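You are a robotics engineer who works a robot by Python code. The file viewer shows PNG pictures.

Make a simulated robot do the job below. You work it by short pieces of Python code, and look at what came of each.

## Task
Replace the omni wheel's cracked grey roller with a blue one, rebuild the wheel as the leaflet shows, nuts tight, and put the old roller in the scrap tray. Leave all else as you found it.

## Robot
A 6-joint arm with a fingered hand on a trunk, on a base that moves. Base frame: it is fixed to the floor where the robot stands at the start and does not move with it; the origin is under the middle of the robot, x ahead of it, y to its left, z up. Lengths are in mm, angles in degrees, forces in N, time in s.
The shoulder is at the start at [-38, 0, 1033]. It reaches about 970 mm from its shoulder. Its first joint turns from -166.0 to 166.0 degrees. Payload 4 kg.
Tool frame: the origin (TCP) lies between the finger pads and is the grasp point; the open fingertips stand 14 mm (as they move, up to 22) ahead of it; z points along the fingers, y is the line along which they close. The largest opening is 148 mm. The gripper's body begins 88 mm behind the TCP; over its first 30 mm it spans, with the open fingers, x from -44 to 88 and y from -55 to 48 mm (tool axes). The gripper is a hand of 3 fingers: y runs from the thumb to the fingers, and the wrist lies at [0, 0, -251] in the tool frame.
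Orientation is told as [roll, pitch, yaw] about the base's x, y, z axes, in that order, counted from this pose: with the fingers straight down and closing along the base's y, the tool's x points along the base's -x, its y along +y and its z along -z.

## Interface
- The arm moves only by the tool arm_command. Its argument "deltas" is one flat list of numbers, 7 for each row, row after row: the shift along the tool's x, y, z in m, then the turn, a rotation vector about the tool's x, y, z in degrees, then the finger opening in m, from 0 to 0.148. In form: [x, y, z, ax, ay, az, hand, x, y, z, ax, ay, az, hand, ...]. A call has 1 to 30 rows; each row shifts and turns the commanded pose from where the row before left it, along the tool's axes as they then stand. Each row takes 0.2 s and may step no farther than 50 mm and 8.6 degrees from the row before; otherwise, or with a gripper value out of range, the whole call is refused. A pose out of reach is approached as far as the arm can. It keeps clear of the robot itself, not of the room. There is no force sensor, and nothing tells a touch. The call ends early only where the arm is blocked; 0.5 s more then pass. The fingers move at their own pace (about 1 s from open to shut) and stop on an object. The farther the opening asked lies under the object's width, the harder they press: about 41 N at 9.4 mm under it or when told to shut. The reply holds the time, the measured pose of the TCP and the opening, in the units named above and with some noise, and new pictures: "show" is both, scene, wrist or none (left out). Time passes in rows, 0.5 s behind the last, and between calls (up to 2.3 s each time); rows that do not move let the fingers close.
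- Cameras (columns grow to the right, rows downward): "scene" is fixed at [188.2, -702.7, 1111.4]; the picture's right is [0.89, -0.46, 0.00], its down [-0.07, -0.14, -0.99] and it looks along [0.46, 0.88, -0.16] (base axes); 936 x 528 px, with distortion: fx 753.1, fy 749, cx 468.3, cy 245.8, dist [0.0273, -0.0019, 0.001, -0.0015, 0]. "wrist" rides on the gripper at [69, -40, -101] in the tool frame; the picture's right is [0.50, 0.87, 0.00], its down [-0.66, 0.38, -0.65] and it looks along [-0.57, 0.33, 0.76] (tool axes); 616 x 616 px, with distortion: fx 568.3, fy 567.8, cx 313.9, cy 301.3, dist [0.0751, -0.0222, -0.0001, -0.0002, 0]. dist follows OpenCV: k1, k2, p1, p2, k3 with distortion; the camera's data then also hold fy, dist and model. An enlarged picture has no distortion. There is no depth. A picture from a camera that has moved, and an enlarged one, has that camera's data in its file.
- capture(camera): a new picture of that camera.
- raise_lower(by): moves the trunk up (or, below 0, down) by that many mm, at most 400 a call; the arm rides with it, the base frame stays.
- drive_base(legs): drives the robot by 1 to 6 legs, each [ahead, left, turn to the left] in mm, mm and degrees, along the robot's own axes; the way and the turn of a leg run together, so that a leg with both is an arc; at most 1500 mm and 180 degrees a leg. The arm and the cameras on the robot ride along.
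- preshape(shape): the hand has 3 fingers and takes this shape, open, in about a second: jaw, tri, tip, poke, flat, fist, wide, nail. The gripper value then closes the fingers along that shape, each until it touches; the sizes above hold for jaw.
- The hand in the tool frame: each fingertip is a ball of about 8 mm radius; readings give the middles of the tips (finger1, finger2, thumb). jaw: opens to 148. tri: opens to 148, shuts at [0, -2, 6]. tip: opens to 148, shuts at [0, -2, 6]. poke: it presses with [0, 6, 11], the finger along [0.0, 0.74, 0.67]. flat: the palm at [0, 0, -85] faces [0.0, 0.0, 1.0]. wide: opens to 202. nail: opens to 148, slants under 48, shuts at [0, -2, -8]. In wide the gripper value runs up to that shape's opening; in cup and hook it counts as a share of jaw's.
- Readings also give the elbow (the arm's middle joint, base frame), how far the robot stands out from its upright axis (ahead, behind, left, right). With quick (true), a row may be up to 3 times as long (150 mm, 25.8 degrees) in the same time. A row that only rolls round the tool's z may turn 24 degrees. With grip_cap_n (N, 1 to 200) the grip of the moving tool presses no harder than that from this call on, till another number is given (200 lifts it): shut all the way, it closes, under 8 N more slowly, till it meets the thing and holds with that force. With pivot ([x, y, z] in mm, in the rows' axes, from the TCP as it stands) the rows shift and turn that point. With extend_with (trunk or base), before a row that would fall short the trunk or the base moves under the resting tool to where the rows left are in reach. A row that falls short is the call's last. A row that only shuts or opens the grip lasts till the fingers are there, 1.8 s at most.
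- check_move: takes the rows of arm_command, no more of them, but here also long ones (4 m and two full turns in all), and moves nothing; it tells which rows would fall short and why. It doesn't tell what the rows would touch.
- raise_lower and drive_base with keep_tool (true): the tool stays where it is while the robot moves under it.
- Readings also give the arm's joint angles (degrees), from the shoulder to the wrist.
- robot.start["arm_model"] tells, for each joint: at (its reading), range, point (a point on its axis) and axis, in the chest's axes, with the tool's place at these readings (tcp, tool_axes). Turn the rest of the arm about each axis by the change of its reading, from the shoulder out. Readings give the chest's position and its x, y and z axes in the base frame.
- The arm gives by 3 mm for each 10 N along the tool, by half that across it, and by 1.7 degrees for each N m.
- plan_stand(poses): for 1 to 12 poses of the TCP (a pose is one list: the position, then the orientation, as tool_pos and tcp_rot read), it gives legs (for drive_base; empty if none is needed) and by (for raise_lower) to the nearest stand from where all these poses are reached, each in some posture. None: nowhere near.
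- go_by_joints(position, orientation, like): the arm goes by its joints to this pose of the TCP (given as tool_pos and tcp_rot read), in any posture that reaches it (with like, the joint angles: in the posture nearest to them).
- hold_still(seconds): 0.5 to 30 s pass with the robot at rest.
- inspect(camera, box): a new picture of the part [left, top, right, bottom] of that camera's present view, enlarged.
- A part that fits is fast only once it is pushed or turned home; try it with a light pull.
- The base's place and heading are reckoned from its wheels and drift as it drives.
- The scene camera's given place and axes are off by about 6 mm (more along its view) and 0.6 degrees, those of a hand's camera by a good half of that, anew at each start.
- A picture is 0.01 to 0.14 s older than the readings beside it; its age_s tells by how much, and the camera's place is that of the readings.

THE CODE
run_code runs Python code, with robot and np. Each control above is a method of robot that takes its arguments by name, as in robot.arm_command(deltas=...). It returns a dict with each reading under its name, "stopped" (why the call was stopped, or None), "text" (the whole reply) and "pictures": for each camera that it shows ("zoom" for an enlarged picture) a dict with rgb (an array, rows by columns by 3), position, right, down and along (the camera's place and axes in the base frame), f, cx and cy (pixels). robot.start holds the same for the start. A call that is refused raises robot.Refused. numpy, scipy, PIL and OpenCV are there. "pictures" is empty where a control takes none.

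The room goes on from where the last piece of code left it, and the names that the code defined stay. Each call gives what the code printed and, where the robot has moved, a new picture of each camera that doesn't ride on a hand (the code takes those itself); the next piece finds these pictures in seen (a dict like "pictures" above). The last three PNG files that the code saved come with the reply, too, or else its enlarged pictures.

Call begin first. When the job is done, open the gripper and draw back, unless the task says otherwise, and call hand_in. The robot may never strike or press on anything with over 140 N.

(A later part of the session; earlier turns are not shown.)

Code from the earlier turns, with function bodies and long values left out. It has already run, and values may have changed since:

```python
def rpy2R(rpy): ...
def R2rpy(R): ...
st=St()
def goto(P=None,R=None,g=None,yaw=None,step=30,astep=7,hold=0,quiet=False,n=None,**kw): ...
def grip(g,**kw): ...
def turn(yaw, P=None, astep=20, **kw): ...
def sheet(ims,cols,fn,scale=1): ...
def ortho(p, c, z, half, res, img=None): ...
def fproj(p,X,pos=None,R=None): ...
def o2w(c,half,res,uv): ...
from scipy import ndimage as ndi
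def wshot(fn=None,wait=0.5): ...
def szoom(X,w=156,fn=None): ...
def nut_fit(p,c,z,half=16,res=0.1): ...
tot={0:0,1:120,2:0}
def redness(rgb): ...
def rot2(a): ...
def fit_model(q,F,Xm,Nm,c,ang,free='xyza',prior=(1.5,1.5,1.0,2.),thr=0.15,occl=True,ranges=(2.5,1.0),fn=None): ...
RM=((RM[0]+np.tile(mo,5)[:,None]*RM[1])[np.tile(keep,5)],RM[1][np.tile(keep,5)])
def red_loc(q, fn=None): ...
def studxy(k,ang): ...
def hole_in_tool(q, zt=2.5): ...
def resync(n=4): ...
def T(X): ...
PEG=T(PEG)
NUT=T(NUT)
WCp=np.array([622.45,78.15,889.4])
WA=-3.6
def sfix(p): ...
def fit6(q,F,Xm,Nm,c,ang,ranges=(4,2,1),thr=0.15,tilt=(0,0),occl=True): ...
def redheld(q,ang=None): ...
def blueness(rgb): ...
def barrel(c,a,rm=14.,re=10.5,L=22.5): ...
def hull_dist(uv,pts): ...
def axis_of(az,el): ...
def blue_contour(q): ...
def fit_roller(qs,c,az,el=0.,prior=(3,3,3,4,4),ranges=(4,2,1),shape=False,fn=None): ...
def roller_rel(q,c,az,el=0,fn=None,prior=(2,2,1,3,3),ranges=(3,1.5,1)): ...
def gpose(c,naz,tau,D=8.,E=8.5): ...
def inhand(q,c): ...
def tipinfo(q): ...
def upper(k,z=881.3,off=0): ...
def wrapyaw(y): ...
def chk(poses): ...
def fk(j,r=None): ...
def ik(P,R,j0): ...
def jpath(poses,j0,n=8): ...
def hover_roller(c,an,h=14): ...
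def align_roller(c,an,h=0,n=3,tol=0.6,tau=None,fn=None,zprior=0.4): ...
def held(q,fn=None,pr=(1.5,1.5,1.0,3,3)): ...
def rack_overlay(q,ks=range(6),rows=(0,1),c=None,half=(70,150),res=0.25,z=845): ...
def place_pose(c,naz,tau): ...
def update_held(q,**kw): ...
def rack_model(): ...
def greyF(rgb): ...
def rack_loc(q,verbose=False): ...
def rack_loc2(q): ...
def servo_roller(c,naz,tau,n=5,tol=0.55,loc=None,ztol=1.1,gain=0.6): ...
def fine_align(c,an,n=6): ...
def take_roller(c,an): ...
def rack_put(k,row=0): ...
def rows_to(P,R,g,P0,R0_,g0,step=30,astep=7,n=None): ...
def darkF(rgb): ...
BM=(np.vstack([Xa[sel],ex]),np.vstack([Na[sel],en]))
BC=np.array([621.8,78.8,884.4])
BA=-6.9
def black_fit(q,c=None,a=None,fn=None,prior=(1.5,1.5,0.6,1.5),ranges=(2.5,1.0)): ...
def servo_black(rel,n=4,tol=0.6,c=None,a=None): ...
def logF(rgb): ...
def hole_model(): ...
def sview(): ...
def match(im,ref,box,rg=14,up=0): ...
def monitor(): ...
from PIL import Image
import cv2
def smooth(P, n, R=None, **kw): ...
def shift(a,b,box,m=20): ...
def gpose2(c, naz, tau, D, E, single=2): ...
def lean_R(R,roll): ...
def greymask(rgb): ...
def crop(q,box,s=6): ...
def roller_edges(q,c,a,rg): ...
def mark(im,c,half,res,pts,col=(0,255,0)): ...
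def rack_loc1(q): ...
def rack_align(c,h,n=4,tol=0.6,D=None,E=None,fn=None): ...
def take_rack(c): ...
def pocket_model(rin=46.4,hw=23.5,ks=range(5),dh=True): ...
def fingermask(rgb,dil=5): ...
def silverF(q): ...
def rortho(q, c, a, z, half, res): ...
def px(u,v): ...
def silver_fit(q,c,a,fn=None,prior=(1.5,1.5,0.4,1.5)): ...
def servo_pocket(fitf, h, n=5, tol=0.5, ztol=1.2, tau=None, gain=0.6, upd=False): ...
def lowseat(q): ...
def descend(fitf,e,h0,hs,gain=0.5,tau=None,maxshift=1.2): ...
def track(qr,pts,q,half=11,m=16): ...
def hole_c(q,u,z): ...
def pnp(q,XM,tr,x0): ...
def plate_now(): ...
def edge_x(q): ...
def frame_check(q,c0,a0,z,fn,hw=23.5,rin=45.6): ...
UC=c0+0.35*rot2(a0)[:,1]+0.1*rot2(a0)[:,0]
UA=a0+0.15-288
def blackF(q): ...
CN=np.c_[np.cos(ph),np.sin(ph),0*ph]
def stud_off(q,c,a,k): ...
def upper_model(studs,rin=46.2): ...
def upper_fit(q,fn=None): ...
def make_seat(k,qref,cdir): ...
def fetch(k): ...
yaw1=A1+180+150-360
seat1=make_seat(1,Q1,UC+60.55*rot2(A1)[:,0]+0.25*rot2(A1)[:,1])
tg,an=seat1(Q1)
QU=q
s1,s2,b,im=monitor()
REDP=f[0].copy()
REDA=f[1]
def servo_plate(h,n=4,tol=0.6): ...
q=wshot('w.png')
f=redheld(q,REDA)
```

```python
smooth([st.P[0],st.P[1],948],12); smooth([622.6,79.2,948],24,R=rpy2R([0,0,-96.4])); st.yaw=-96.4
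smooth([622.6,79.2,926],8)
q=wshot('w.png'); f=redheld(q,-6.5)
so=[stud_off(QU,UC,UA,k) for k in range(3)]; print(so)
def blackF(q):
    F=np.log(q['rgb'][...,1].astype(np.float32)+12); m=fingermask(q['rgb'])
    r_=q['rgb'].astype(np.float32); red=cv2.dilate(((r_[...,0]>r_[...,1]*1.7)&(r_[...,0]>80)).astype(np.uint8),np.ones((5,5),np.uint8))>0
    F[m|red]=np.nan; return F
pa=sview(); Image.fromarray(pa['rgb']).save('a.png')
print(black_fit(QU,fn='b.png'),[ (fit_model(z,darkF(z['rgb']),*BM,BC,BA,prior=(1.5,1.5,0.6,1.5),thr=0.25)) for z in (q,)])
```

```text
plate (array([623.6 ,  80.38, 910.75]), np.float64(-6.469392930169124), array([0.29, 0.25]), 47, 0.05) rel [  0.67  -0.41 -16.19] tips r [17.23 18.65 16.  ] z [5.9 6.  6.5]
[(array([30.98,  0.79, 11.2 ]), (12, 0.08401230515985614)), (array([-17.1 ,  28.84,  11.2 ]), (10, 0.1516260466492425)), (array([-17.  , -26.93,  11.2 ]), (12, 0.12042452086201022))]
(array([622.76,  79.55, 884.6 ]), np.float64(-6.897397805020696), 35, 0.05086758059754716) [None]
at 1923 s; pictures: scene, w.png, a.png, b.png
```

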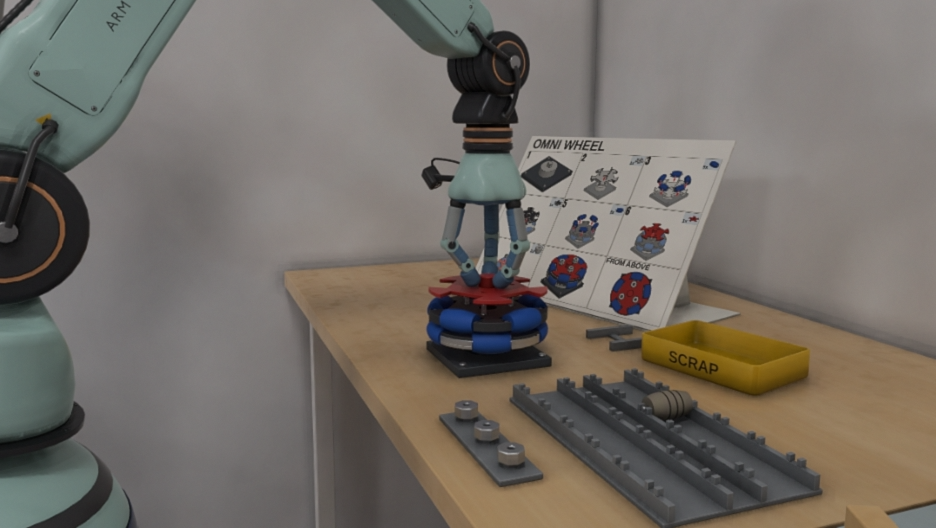

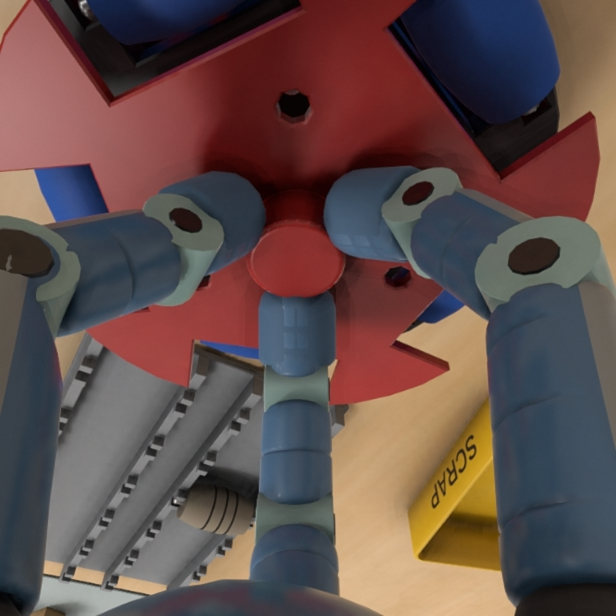

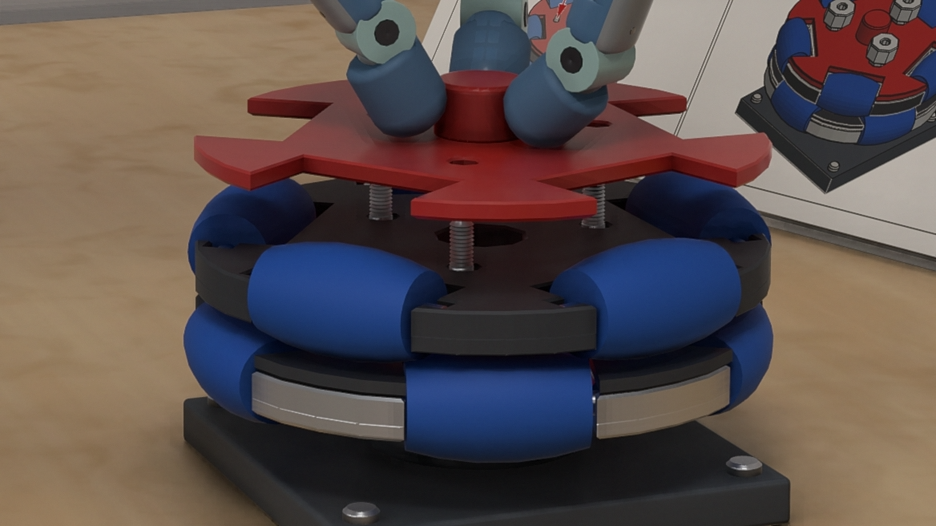

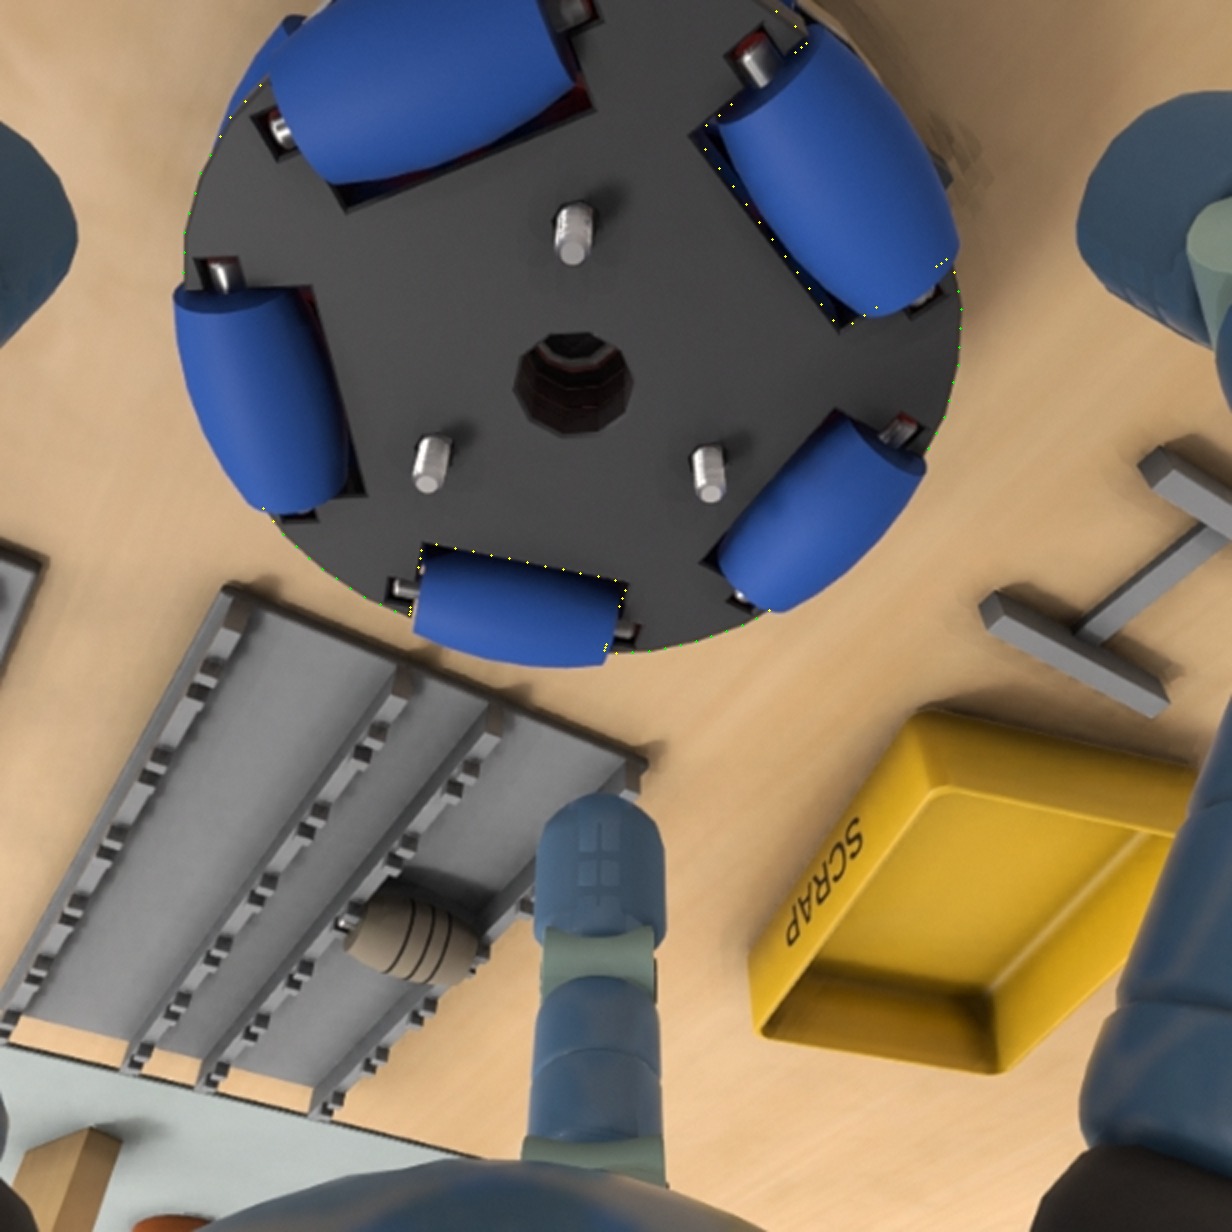

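```python
goto(st.P+[-0.6,-1.0,-6.8],step=2,quiet=True)
def red_now(fn=None):
    q=wshot(); f=fit6(q,redness(q['rgb']),*RM,q['P']+[0.6,-0.4,-16.2],-6.5)
    print('plate',f,'rel',f[0]-q['P'],'cmd z',st.P[2]); 
    if fn:
        hb=f[0]+32*rot2(f[1]+120)[:,0]; z=wzoom_at(q,hb)
    return q,f
q,f=red_now()
hb=f[0]+32*rot2(f[1]+120)[:,0]; u=fproj(q,hb[None])[0]
im=crop(q,(int(u[0])-40,int(u[1])-40,int(u[0])+40,int(u[1])+40),10); im=(255*(im/255.)**0.6).astype(np.uint8)
def dr(im,pts,col):
    for p_ in fproj(q,pts): cv2.circle(im,(int((p_[0]-int(u[0])+40+.5)*10),int((p_[1]-int(u[1])+40+.5)*10)),2,col,-1)
dr(im,hb+3.6*CN,(0,255,0)); dr(im,np.r_[hb[:2],897]+2.0*CN,(0,255,255))
Image.fromarray(im).save('b.png'); Image.fromarray(sview()['rgb']).save('a.png'); Image.fromarray(q['rgb']).save('w.png')
```

```text
plate (array([622.71,  78.83, 904.19]), np.float64(-5.289690259804751), array([0.1 , 0.39]), 48, 0.04) rel [  0.94  -0.29 -16.13] cmd z 919.2
at 1925 s; pictures: scene, b.png, a.png, w.png
```

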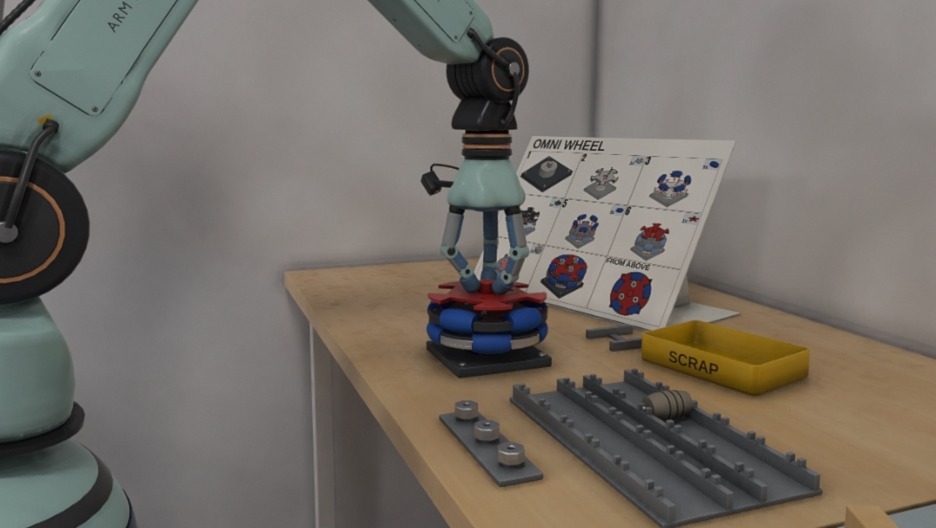

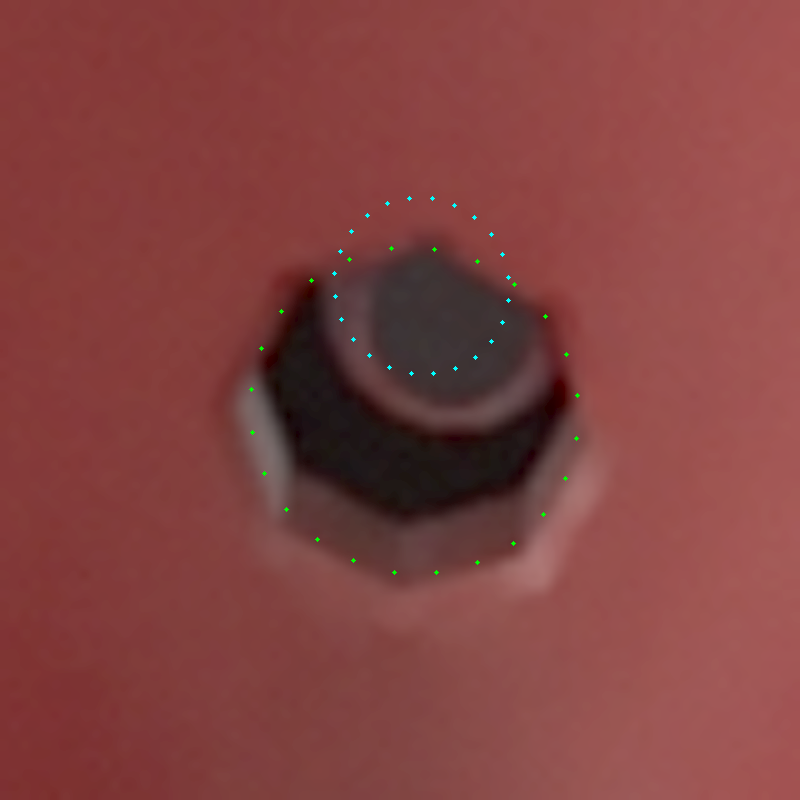

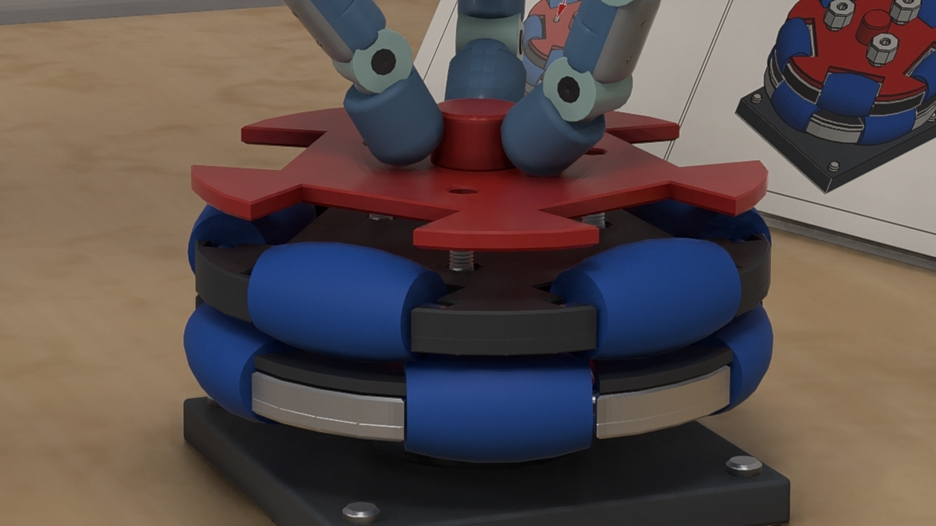

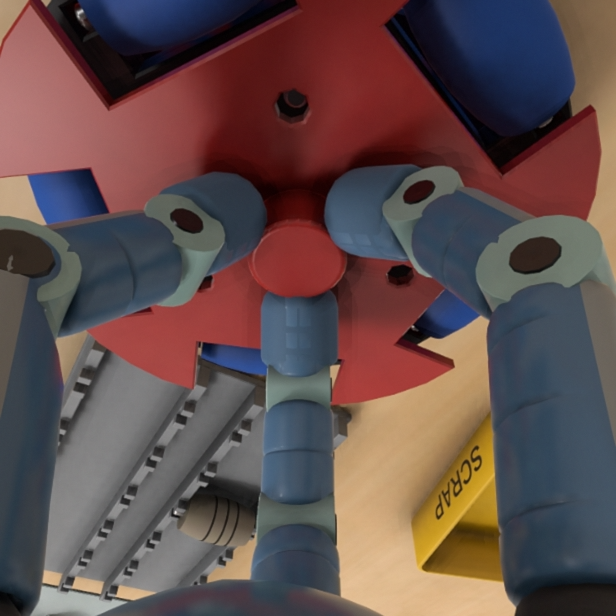

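```python
def hole_view(q,f):
    hb=f[0]+32*rot2(f[1]+120)[:,0]; u=fproj(q,hb[None])[0]
    im=crop(q,(int(u[0])-30,int(u[1])-35,int(u[0])+30,int(u[1])+25),7); im=(255*(im/255.)**0.6).astype(np.uint8)
    for pts,col in ((hb+3.6*CN,(0,255,0)),(np.r_[hb[:2],897]+2.0*CN,(0,255,255))):
        for p_ in fproj(q,pts): cv2.circle(im,(int((p_[0]-int(u[0])+30+.5)*7),int((p_[1]-int(u[1])+35+.5)*7)),1,col,-1)
    return im
st.yaw=-97.6; goto(st.P+[0.6,-0.45,-1.0],R=rpy2R([0,0,st.yaw]),n=2,quiet=True)
q,f=red_now(); ims=[hole_view(q,f)]; Image.fromarray(sview()['rgb']).save('a.png'); sheet(ims,1,'b.png')
```

```text
plate (array([623.76,  78.65, 903.12]), np.float64(-6.799723000060915), array([0.12, 0.38]), 49, 0.04) rel [  0.92  -0.31 -16.14] cmd z 918.2
at 1926 s; pictures: scene, a.png, b.png
```

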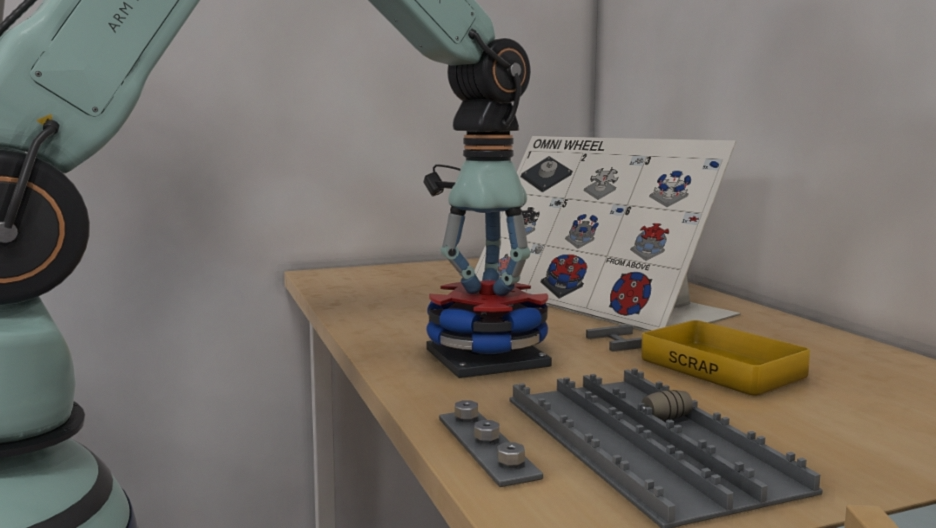

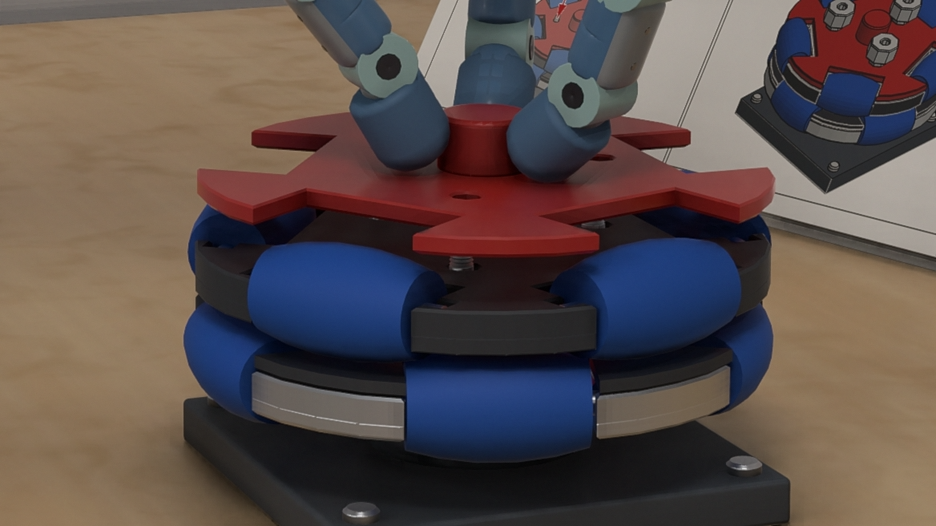

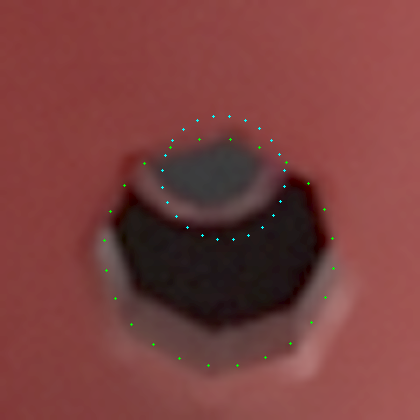

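```python
ims=[]
for dv in [(-0.35,0.3,-1.5),(0,0,-1.5),(0,0,-1.5),(0,0,-2)]:
    goto(st.P+dv,n=2,quiet=True); q,f=red_now(); ims.append(hole_view(q,f))
    if np.abs(f[2]).max()>1.5 or f[0][2]-q['P'][2]>-15.2: print('stop'); break
Image.fromarray(sview()['rgb']).save('a.png'); sheet(ims,2,'b.png')
```

```text
plate (array([622.76,  77.96, 900.94]), np.float64(-7.24377250111752), array([0.12, 0.65]), 48, 0.06) rel [  0.77  -0.33 -16.1 ] cmd z 916.7
plate (array([623.32,  78.92, 899.69]), np.float64(-7.051913983743773), array([0.24, 0.64]), 48, 0.03) rel [  0.78  -0.33 -16.08] cmd z 915.2
plate (array([622.74,  78.67, 899.08]), np.float64(-6.631224467060836), array([0.46, 0.57]), 49, 0.04) rel [  0.81  -0.29 -16.1 ] cmd z 913.7
plate (array([622.32,  77.51, 896.85]), np.float64(-6.522489338135856), array([0.49, 0.63]), 51, 0.06) rel [  0.88  -0.29 -16.08] cmd z 911.7
at 1931 s; pictures: scene, a.png, b.png
```

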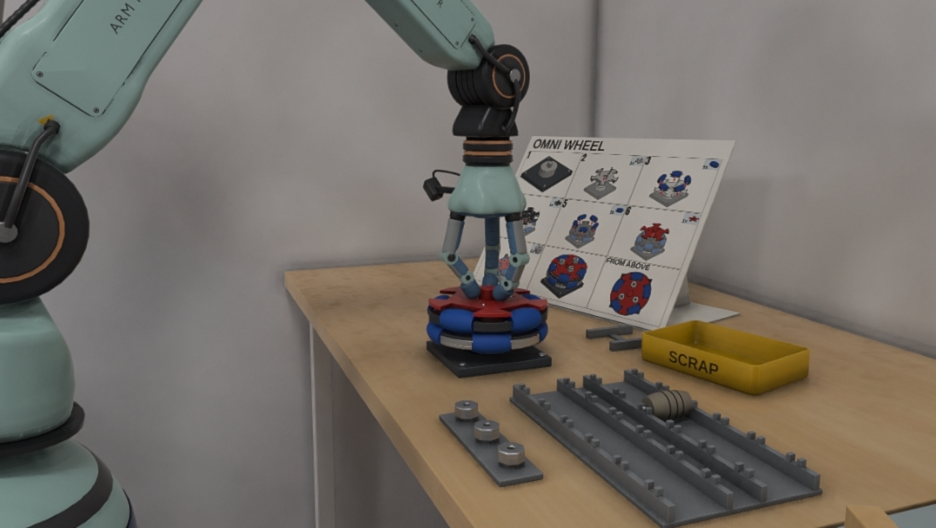

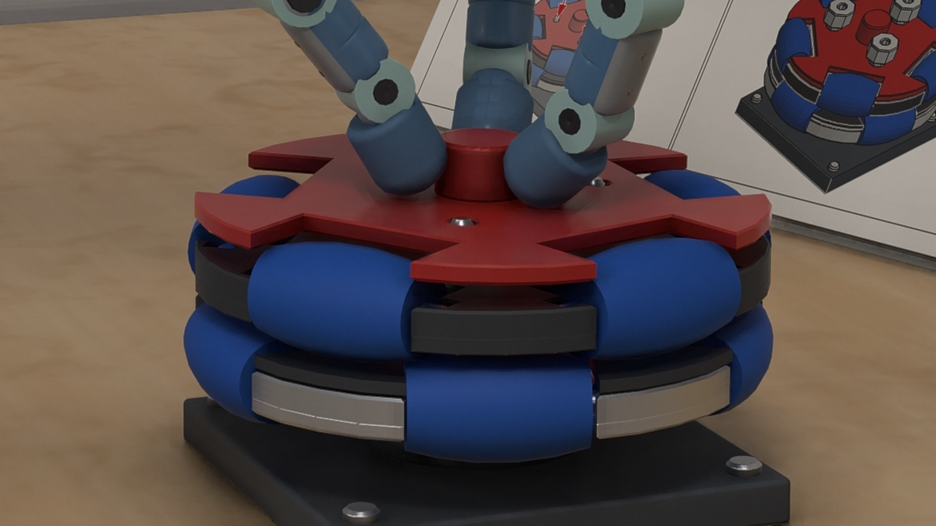

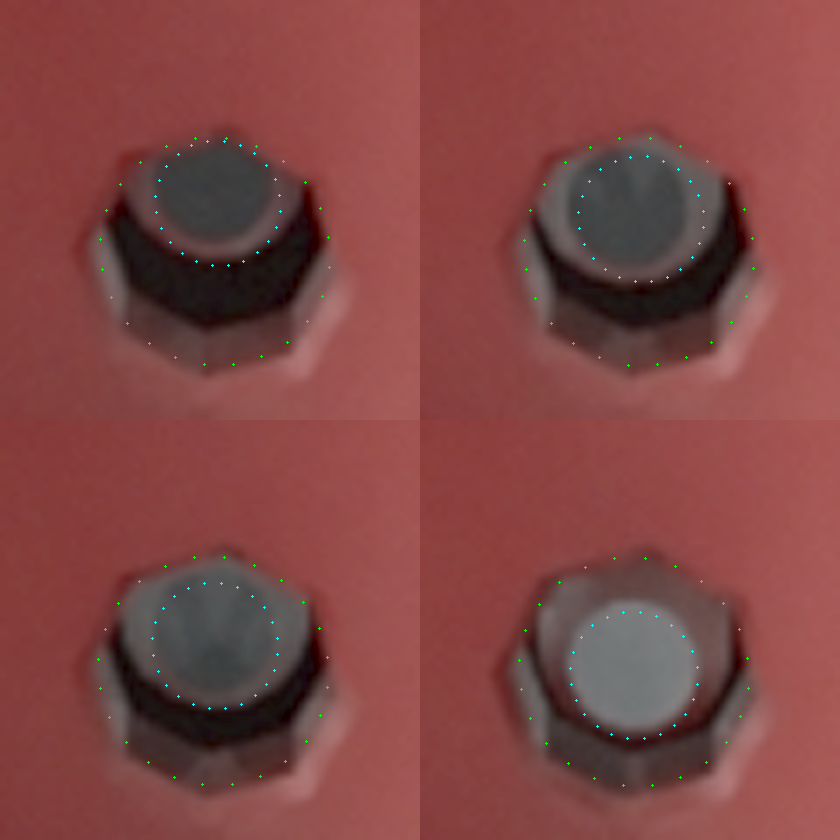

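```python
for dv in [(0,0.3,-2),(0,0,-2),(0,0,-1.7),(0,0,-1.3)]:
    goto(st.P+dv,n=2,quiet=True); q,f=red_now()
    if np.abs(f[2]).max()>1.6 or f[0][2]-q['P'][2]>-15.4: print('stop'); break
Image.fromarray(sview()['rgb']).save('a.png'); Image.fromarray(q['rgb']).save('w.png')
```

```text
plate (array([622.36,  79.08, 894.25]), np.float64(-6.977870421569474), array([0.53, 0.66]), 50, 0.04) rel [  0.83  -0.36 -16.05] cmd z 909.7
plate (array([622.51,  77.83, 893.05]), np.float64(-6.45319311000171), array([0.55, 0.03]), 48, 0.04) rel [  0.98  -0.28 -16.14] cmd z 907.7
plate (array([622.51,  80.1 , 890.21]), np.float64(-6.656243332088174), array([0.19, 0.01]), 49, 0.05) rel [  0.88  -0.4  -16.14] cmd z 906.0
plate (array([622.21,  78.59, 890.21]), np.float64(-7.0216045264507585), array([-0.  ,  0.05]), 49, 0.04) rel [  0.89  -0.45 -16.1 ] cmd z 904.7
at 1936 s; pictures: scene, a.png, w.png
```

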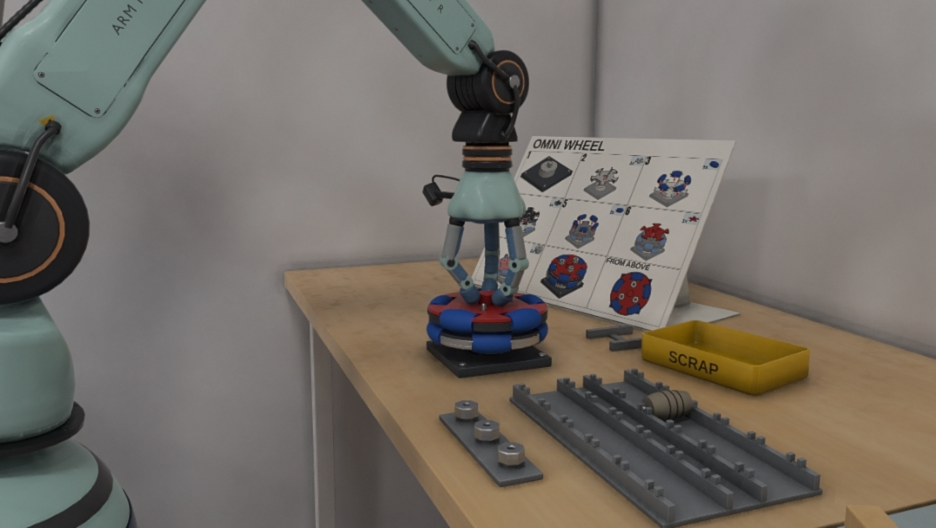

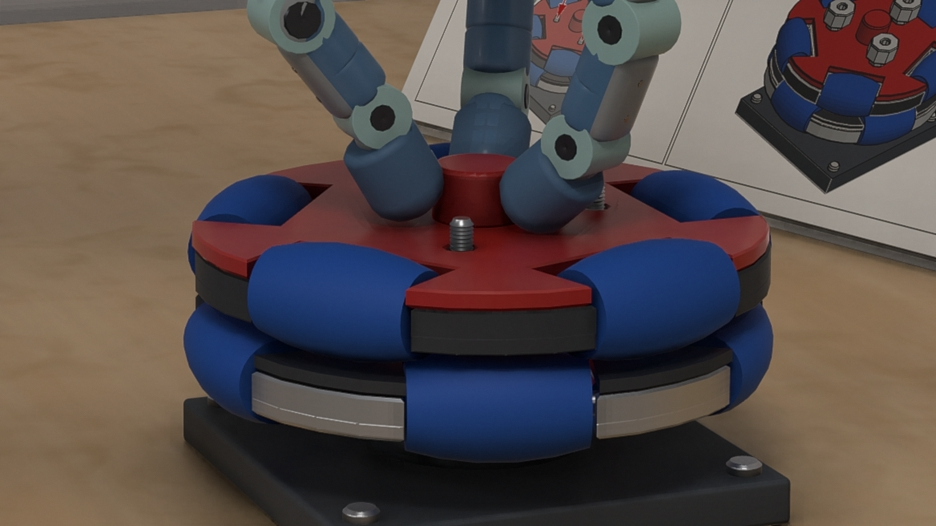

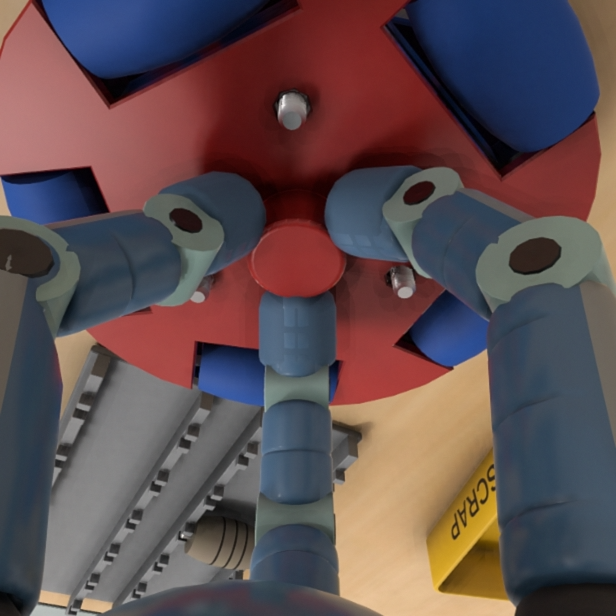

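```python
st.yaw=-97.1; goto(st.P+[0.5,-0.1,0.2],R=rpy2R([0,0,st.yaw]),n=2,quiet=True); q,f=red_now()
grip(32); smooth(st.P+[0,0,45],10); grip(70)
q=wshot('w.png'); QR=q; f=fit6(q,redness(q['rgb']),*RM,[622.5,79,889.4],-6.6); print(f)
Image.fromarray(sview()['rgb']).save('a.png')
print(NUT,PEG,tot)
```

```text
plate (array([622.91,  79.22, 890.92]), np.float64(-6.810117714471295), array([0.02, 0.11]), 49, 0.05) rel [  0.46  -0.5  -15.66] cmd z 904.9000000000001
grip 33.5 tips [[20.8, 11.8, 6.5], [-19.7, 10.6, 6.4], [0.6, -24.3, 4.9]] pos [621.9, 80.0, 905.5] [0.0, 0.1, -97.2]
grip 68.8 tips [[36.4, 20.5, 5.7], [-37.3, 21.2, 5.5], [-0.5, -43.2, 6.7]] pos [622.9, 78.3, 951.0] [0.0, 0.1, -97.2]
(array([622.93,  78.53, 889.43]), np.float64(-6.744918206954827), array([0.24, 0.07]), 66, 0.06)
[[654.19  74.98 904.9 ]
 [603.35  52.74 904.9 ]
 [609.5  107.84 904.87]] [[ 502.22  -97.21  832.  ]
 [ 496.19 -148.79  832.  ]
 [ 490.37 -200.38  832.  ]] {0: np.float64(1532.3054516701625), 1: np.float64(1603.6097870512872), 2: np.float64(1521.3269620356623)}
at 1942 s; pictures: scene, w.png, a.png
```

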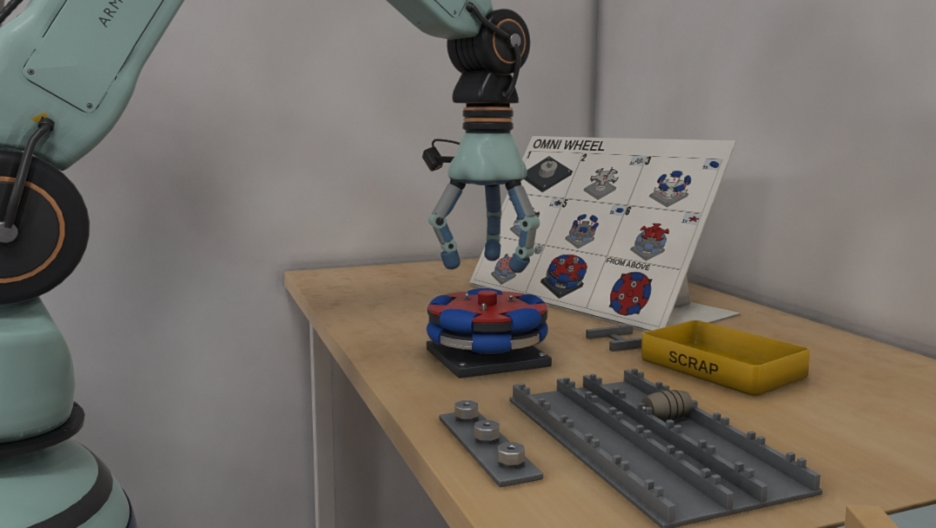

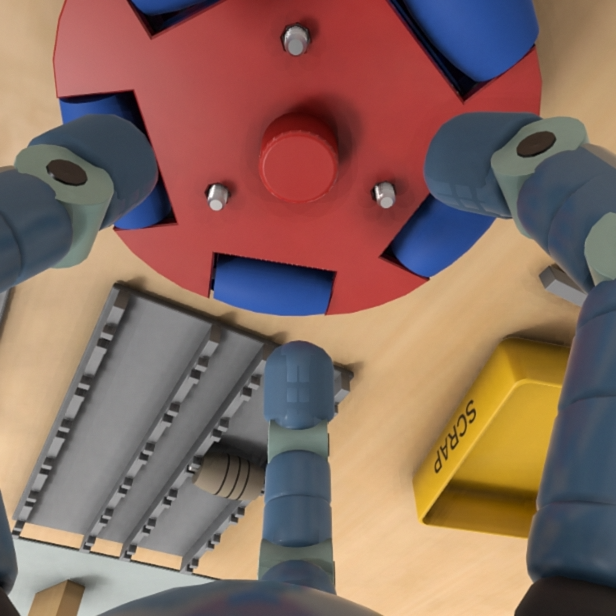

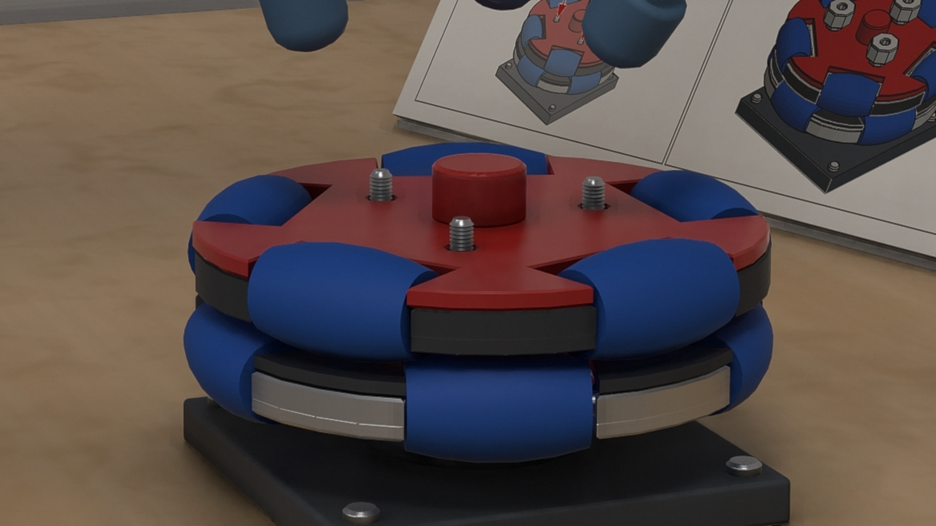

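```python
grip(60)
smooth([560,-60,965],14); smooth([PEG[0][0],PEG[0][1],890],14)
z=robot.inspect(camera='scene',box=[455,130,805,328])['pictures']['zoom']; Image.fromarray(z['rgb']).save('a.png')
z=robot.inspect(camera='scene',box=[465,205,660,315])['pictures']['zoom']; Image.fromarray(z['rgb']).save('b.png')
q=wshot('w.png'); print(nut_fit(q,PEG[0],840.3),nut_fit(q,PEG[1],840.3),q['P'],st.P)
```

```text
grip 60.4 tips [[31.7, 18.5, 5.6], [-33.5, 17.8, 4.6], [-0.1, -38.4, 5.5]] pos [622.9, 78.3, 951.0] [0.0, 0.1, -97.2]
(array([501.52, -99.64]), np.float64(41.87679469370615), np.float64(769.7400000000001)) (array([ 495.57, -150.95]), np.float64(42.11120678618922), np.float64(806.8100000000001)) [502.51 -95.43 891.05] [502.22 -97.21 890.  ]
at 1950 s; pictures: scene, a.png, b.png, w.png
```

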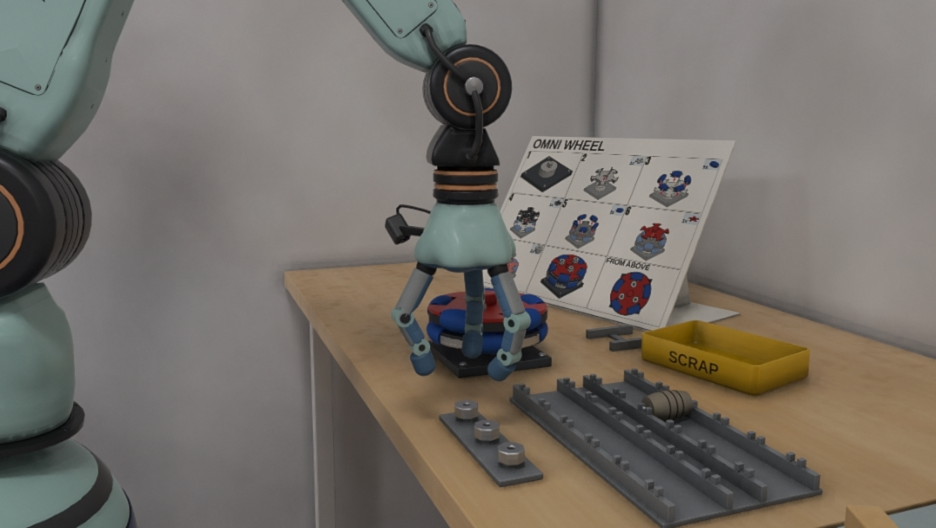

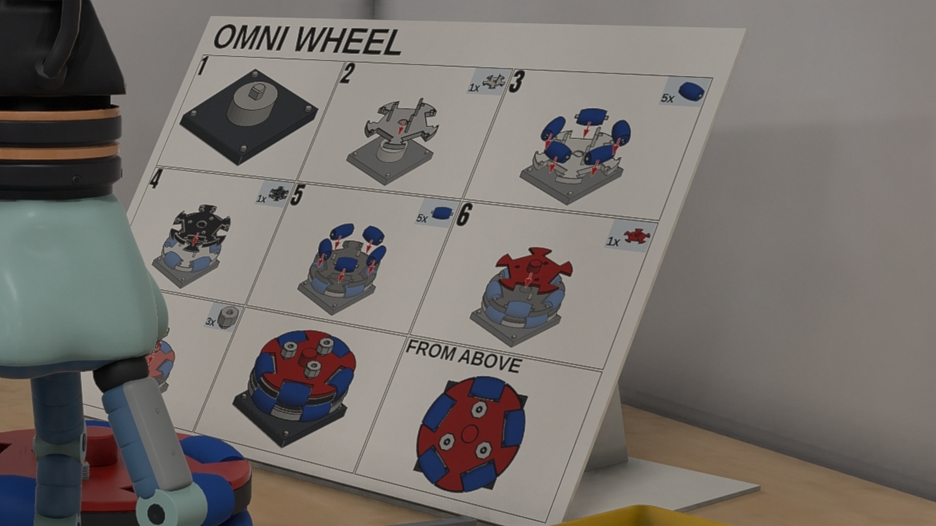

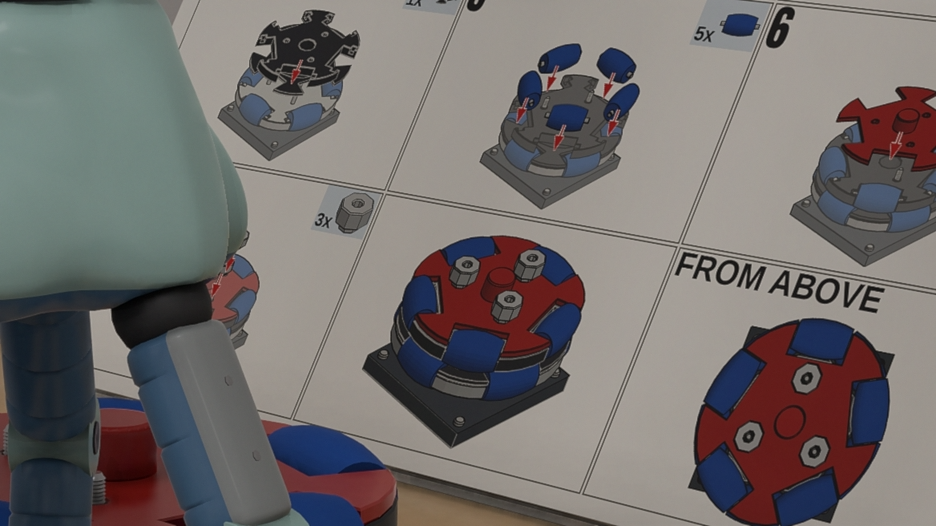

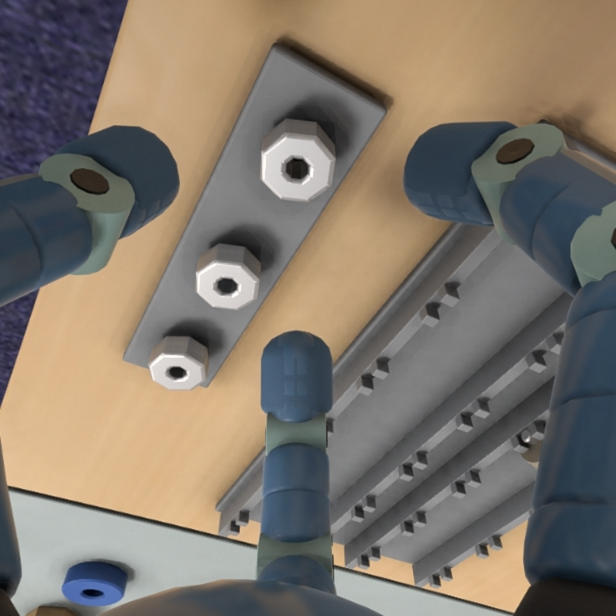

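```python
WA_old=WA; WA=-6.75; WCp=np.array([622.75,78.7,889.4])
def nut_fit2(p,c,z,thr=165,half=16,res=0.1):
    o=ortho(p,c,z,half,res).astype(float)
    mn=o.min(2);mx=o.max(2); m=(mn>thr)&((mx-mn)<0.2*mx)
    m=ndi.binary_closing(m,iterations=3); m=ndi.binary_fill_holes(m); m=ndi.binary_opening(m,iterations=12)
    l,n=ndi.label(m)
    if n==0: return None
    ar=ndi.sum(m,l,range(1,n+1)); m=l==np.argmax(ar)+1
    cy,cx=ndi.center_of_mass(m); yy,xx=np.nonzero(m); w=-(yy-cy)-1j*(xx-cx)
    return o2w(c,half,res,(cx,cy)),(np.degrees(np.angle((w**8).sum()))/8)%45,m.sum()*res*res
for i in range(3): print(nut_fit2(q,PEG[i],840.3))
def pick_nut(i):
    grip(36,grip_cap_n=9)
    smooth([PEG[i][0],PEG[i][1],864],10)
    for j in range(3):
        q=wshot(); nf=nut_fit2(q,PEG[i],840.3); e=np.r_[nf[0],864]-q['P']; print('  nut',nf,'e',e)
        if np.abs(e).max()<0.7: break
        goto(st.P+0.75*e,quiet=True)
    goto(st.P+[0,0,843.8-q['P'][2]],step=4,quiet=True)
    for j in range(4):
        q=wshot(); nf=nut_fit2(q,PEG[i],840.3); e=np.r_[nf[0],843.8]-q['P']; print('  nut',nf,'e',e)
        if np.abs(e).max()<0.75 or j==3: break
        goto(st.P+0.6*e,quiet=True)
    return q
q=pick_nut(0); Image.fromarray(q['rgb']).save('w.png'); pa=szoom(np.r_[PEG[0][:2],845],w=156,fn='a.png')
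```

```text
(array([502.71, -97.78]), np.float64(39.085337435052615), np.float64(343.53000000000003))
(array([ 496.35, -150.17]), np.float64(35.87680519473601), np.float64(359.06000000000006))
(array([ 490.99, -201.81]), np.float64(43.40879500913979), np.float64(366.3))
grip 33.2 tips [[22.2, 12.1, 5.6], [-21.9, 13.0, 6.4], [-0.1, -26.3, 5.7]] pos [502.6, -95.2, 892.3] [0.0, 0.1, -97.2]
  nut (array([501.89, -98.06]), np.float64(39.23772233967692), np.float64(358.29)) e [ 0.26 -1.11 -1.54]
  nut (array([501.75, -97.63]), np.float64(39.43442923100736), np.float64(346.85)) e [ 0.13 -0.82 -0.02]
  nut (array([502.3 , -98.43]), np.float64(39.24977698819429), np.float64(346.19000000000005)) e [ 0.69 -0.15  0.64]
  nut (array([501.38, -98.52]), np.float64(39.194153765709046), np.float64(341.9200000000001)) e [ 1.27 -0.57 -0.79]
  nut (array([501.91, -97.76]), np.float64(39.30016889541987), np.float64(342.28000000000003)) e [0.27 0.18 0.58]
at 1959 s; pictures: scene, w.png, a.png
```

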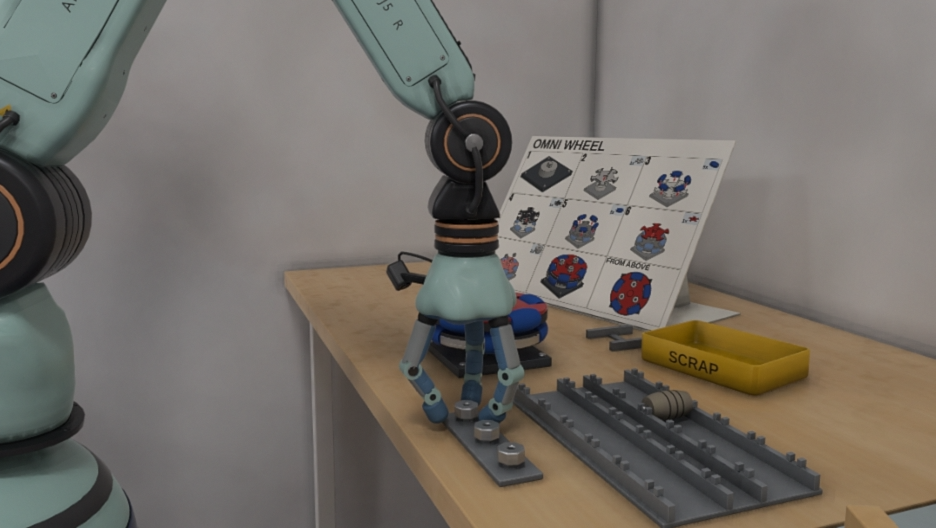

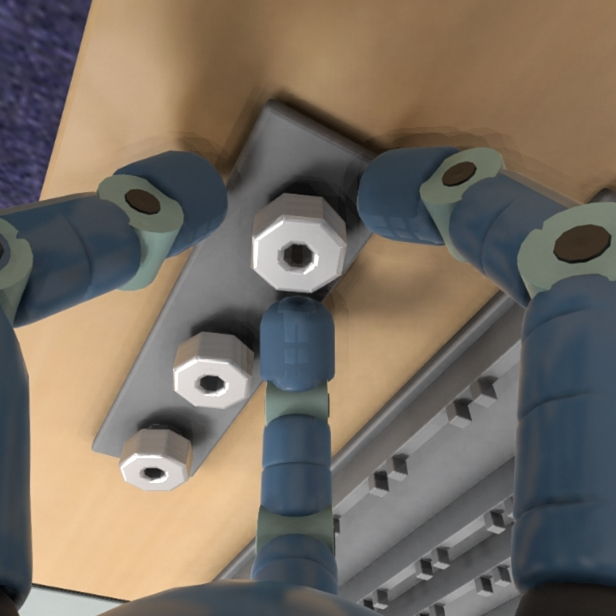

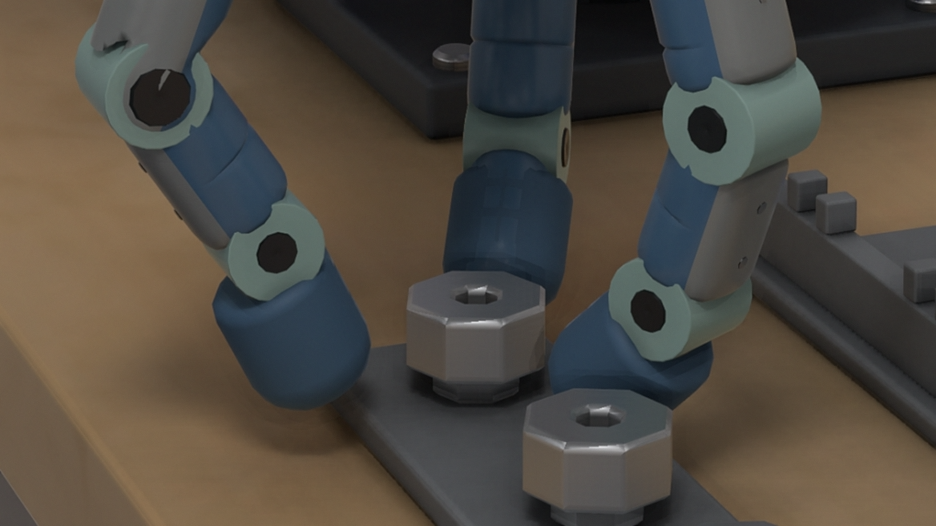

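```python
grip(0,grip_cap_n=9); goto(st.P+[0,0,14],step=2.5,quiet=True); q=wshot('w0.png'); print(hole_in_tool(q,3.0),tipinfo(q))
smooth([st.P[0],st.P[1],945],10)
K=1; S=studxy(K,WA); smooth([S[0],S[1],945],16); turn(-20,astep=12)
smooth([S[0],S[1],926],6)
q=wshot('w.png'); ql,a,f=red_loc(q); print(f,hole_in_tool(q,3.0),tipinfo(q),ql['P'],S)
pa=szoom(np.r_[S[:2],908],w=110,fn='a.png')
```

```text
grip 17.6 tips [[15.9, 9.9, 6.6], [-14.4, 8.3, 6.7], [0.3, -15.4, 5.8]] pos [500.9, -98.3, 843.4] [0.0, 0.1, -97.2]
[1.39 1.65 3.  ] w 18.0 r [18.5 15.3 15.4] z [5.7 6.6 5.8]
(array([622.34,  78.9 , 889.49]), np.float64(-6.902025021993292), 47, 0.10159011972743649) [1.61 1.68 3.01] w 18.2 r [19.5 15.7 15.4] z [5.9 4.8 5.8] [603.42  54.32 926.52] [603.6   53.06 889.4 ]
at 1972 s; pictures: scene, w0.png, w.png, a.png
```

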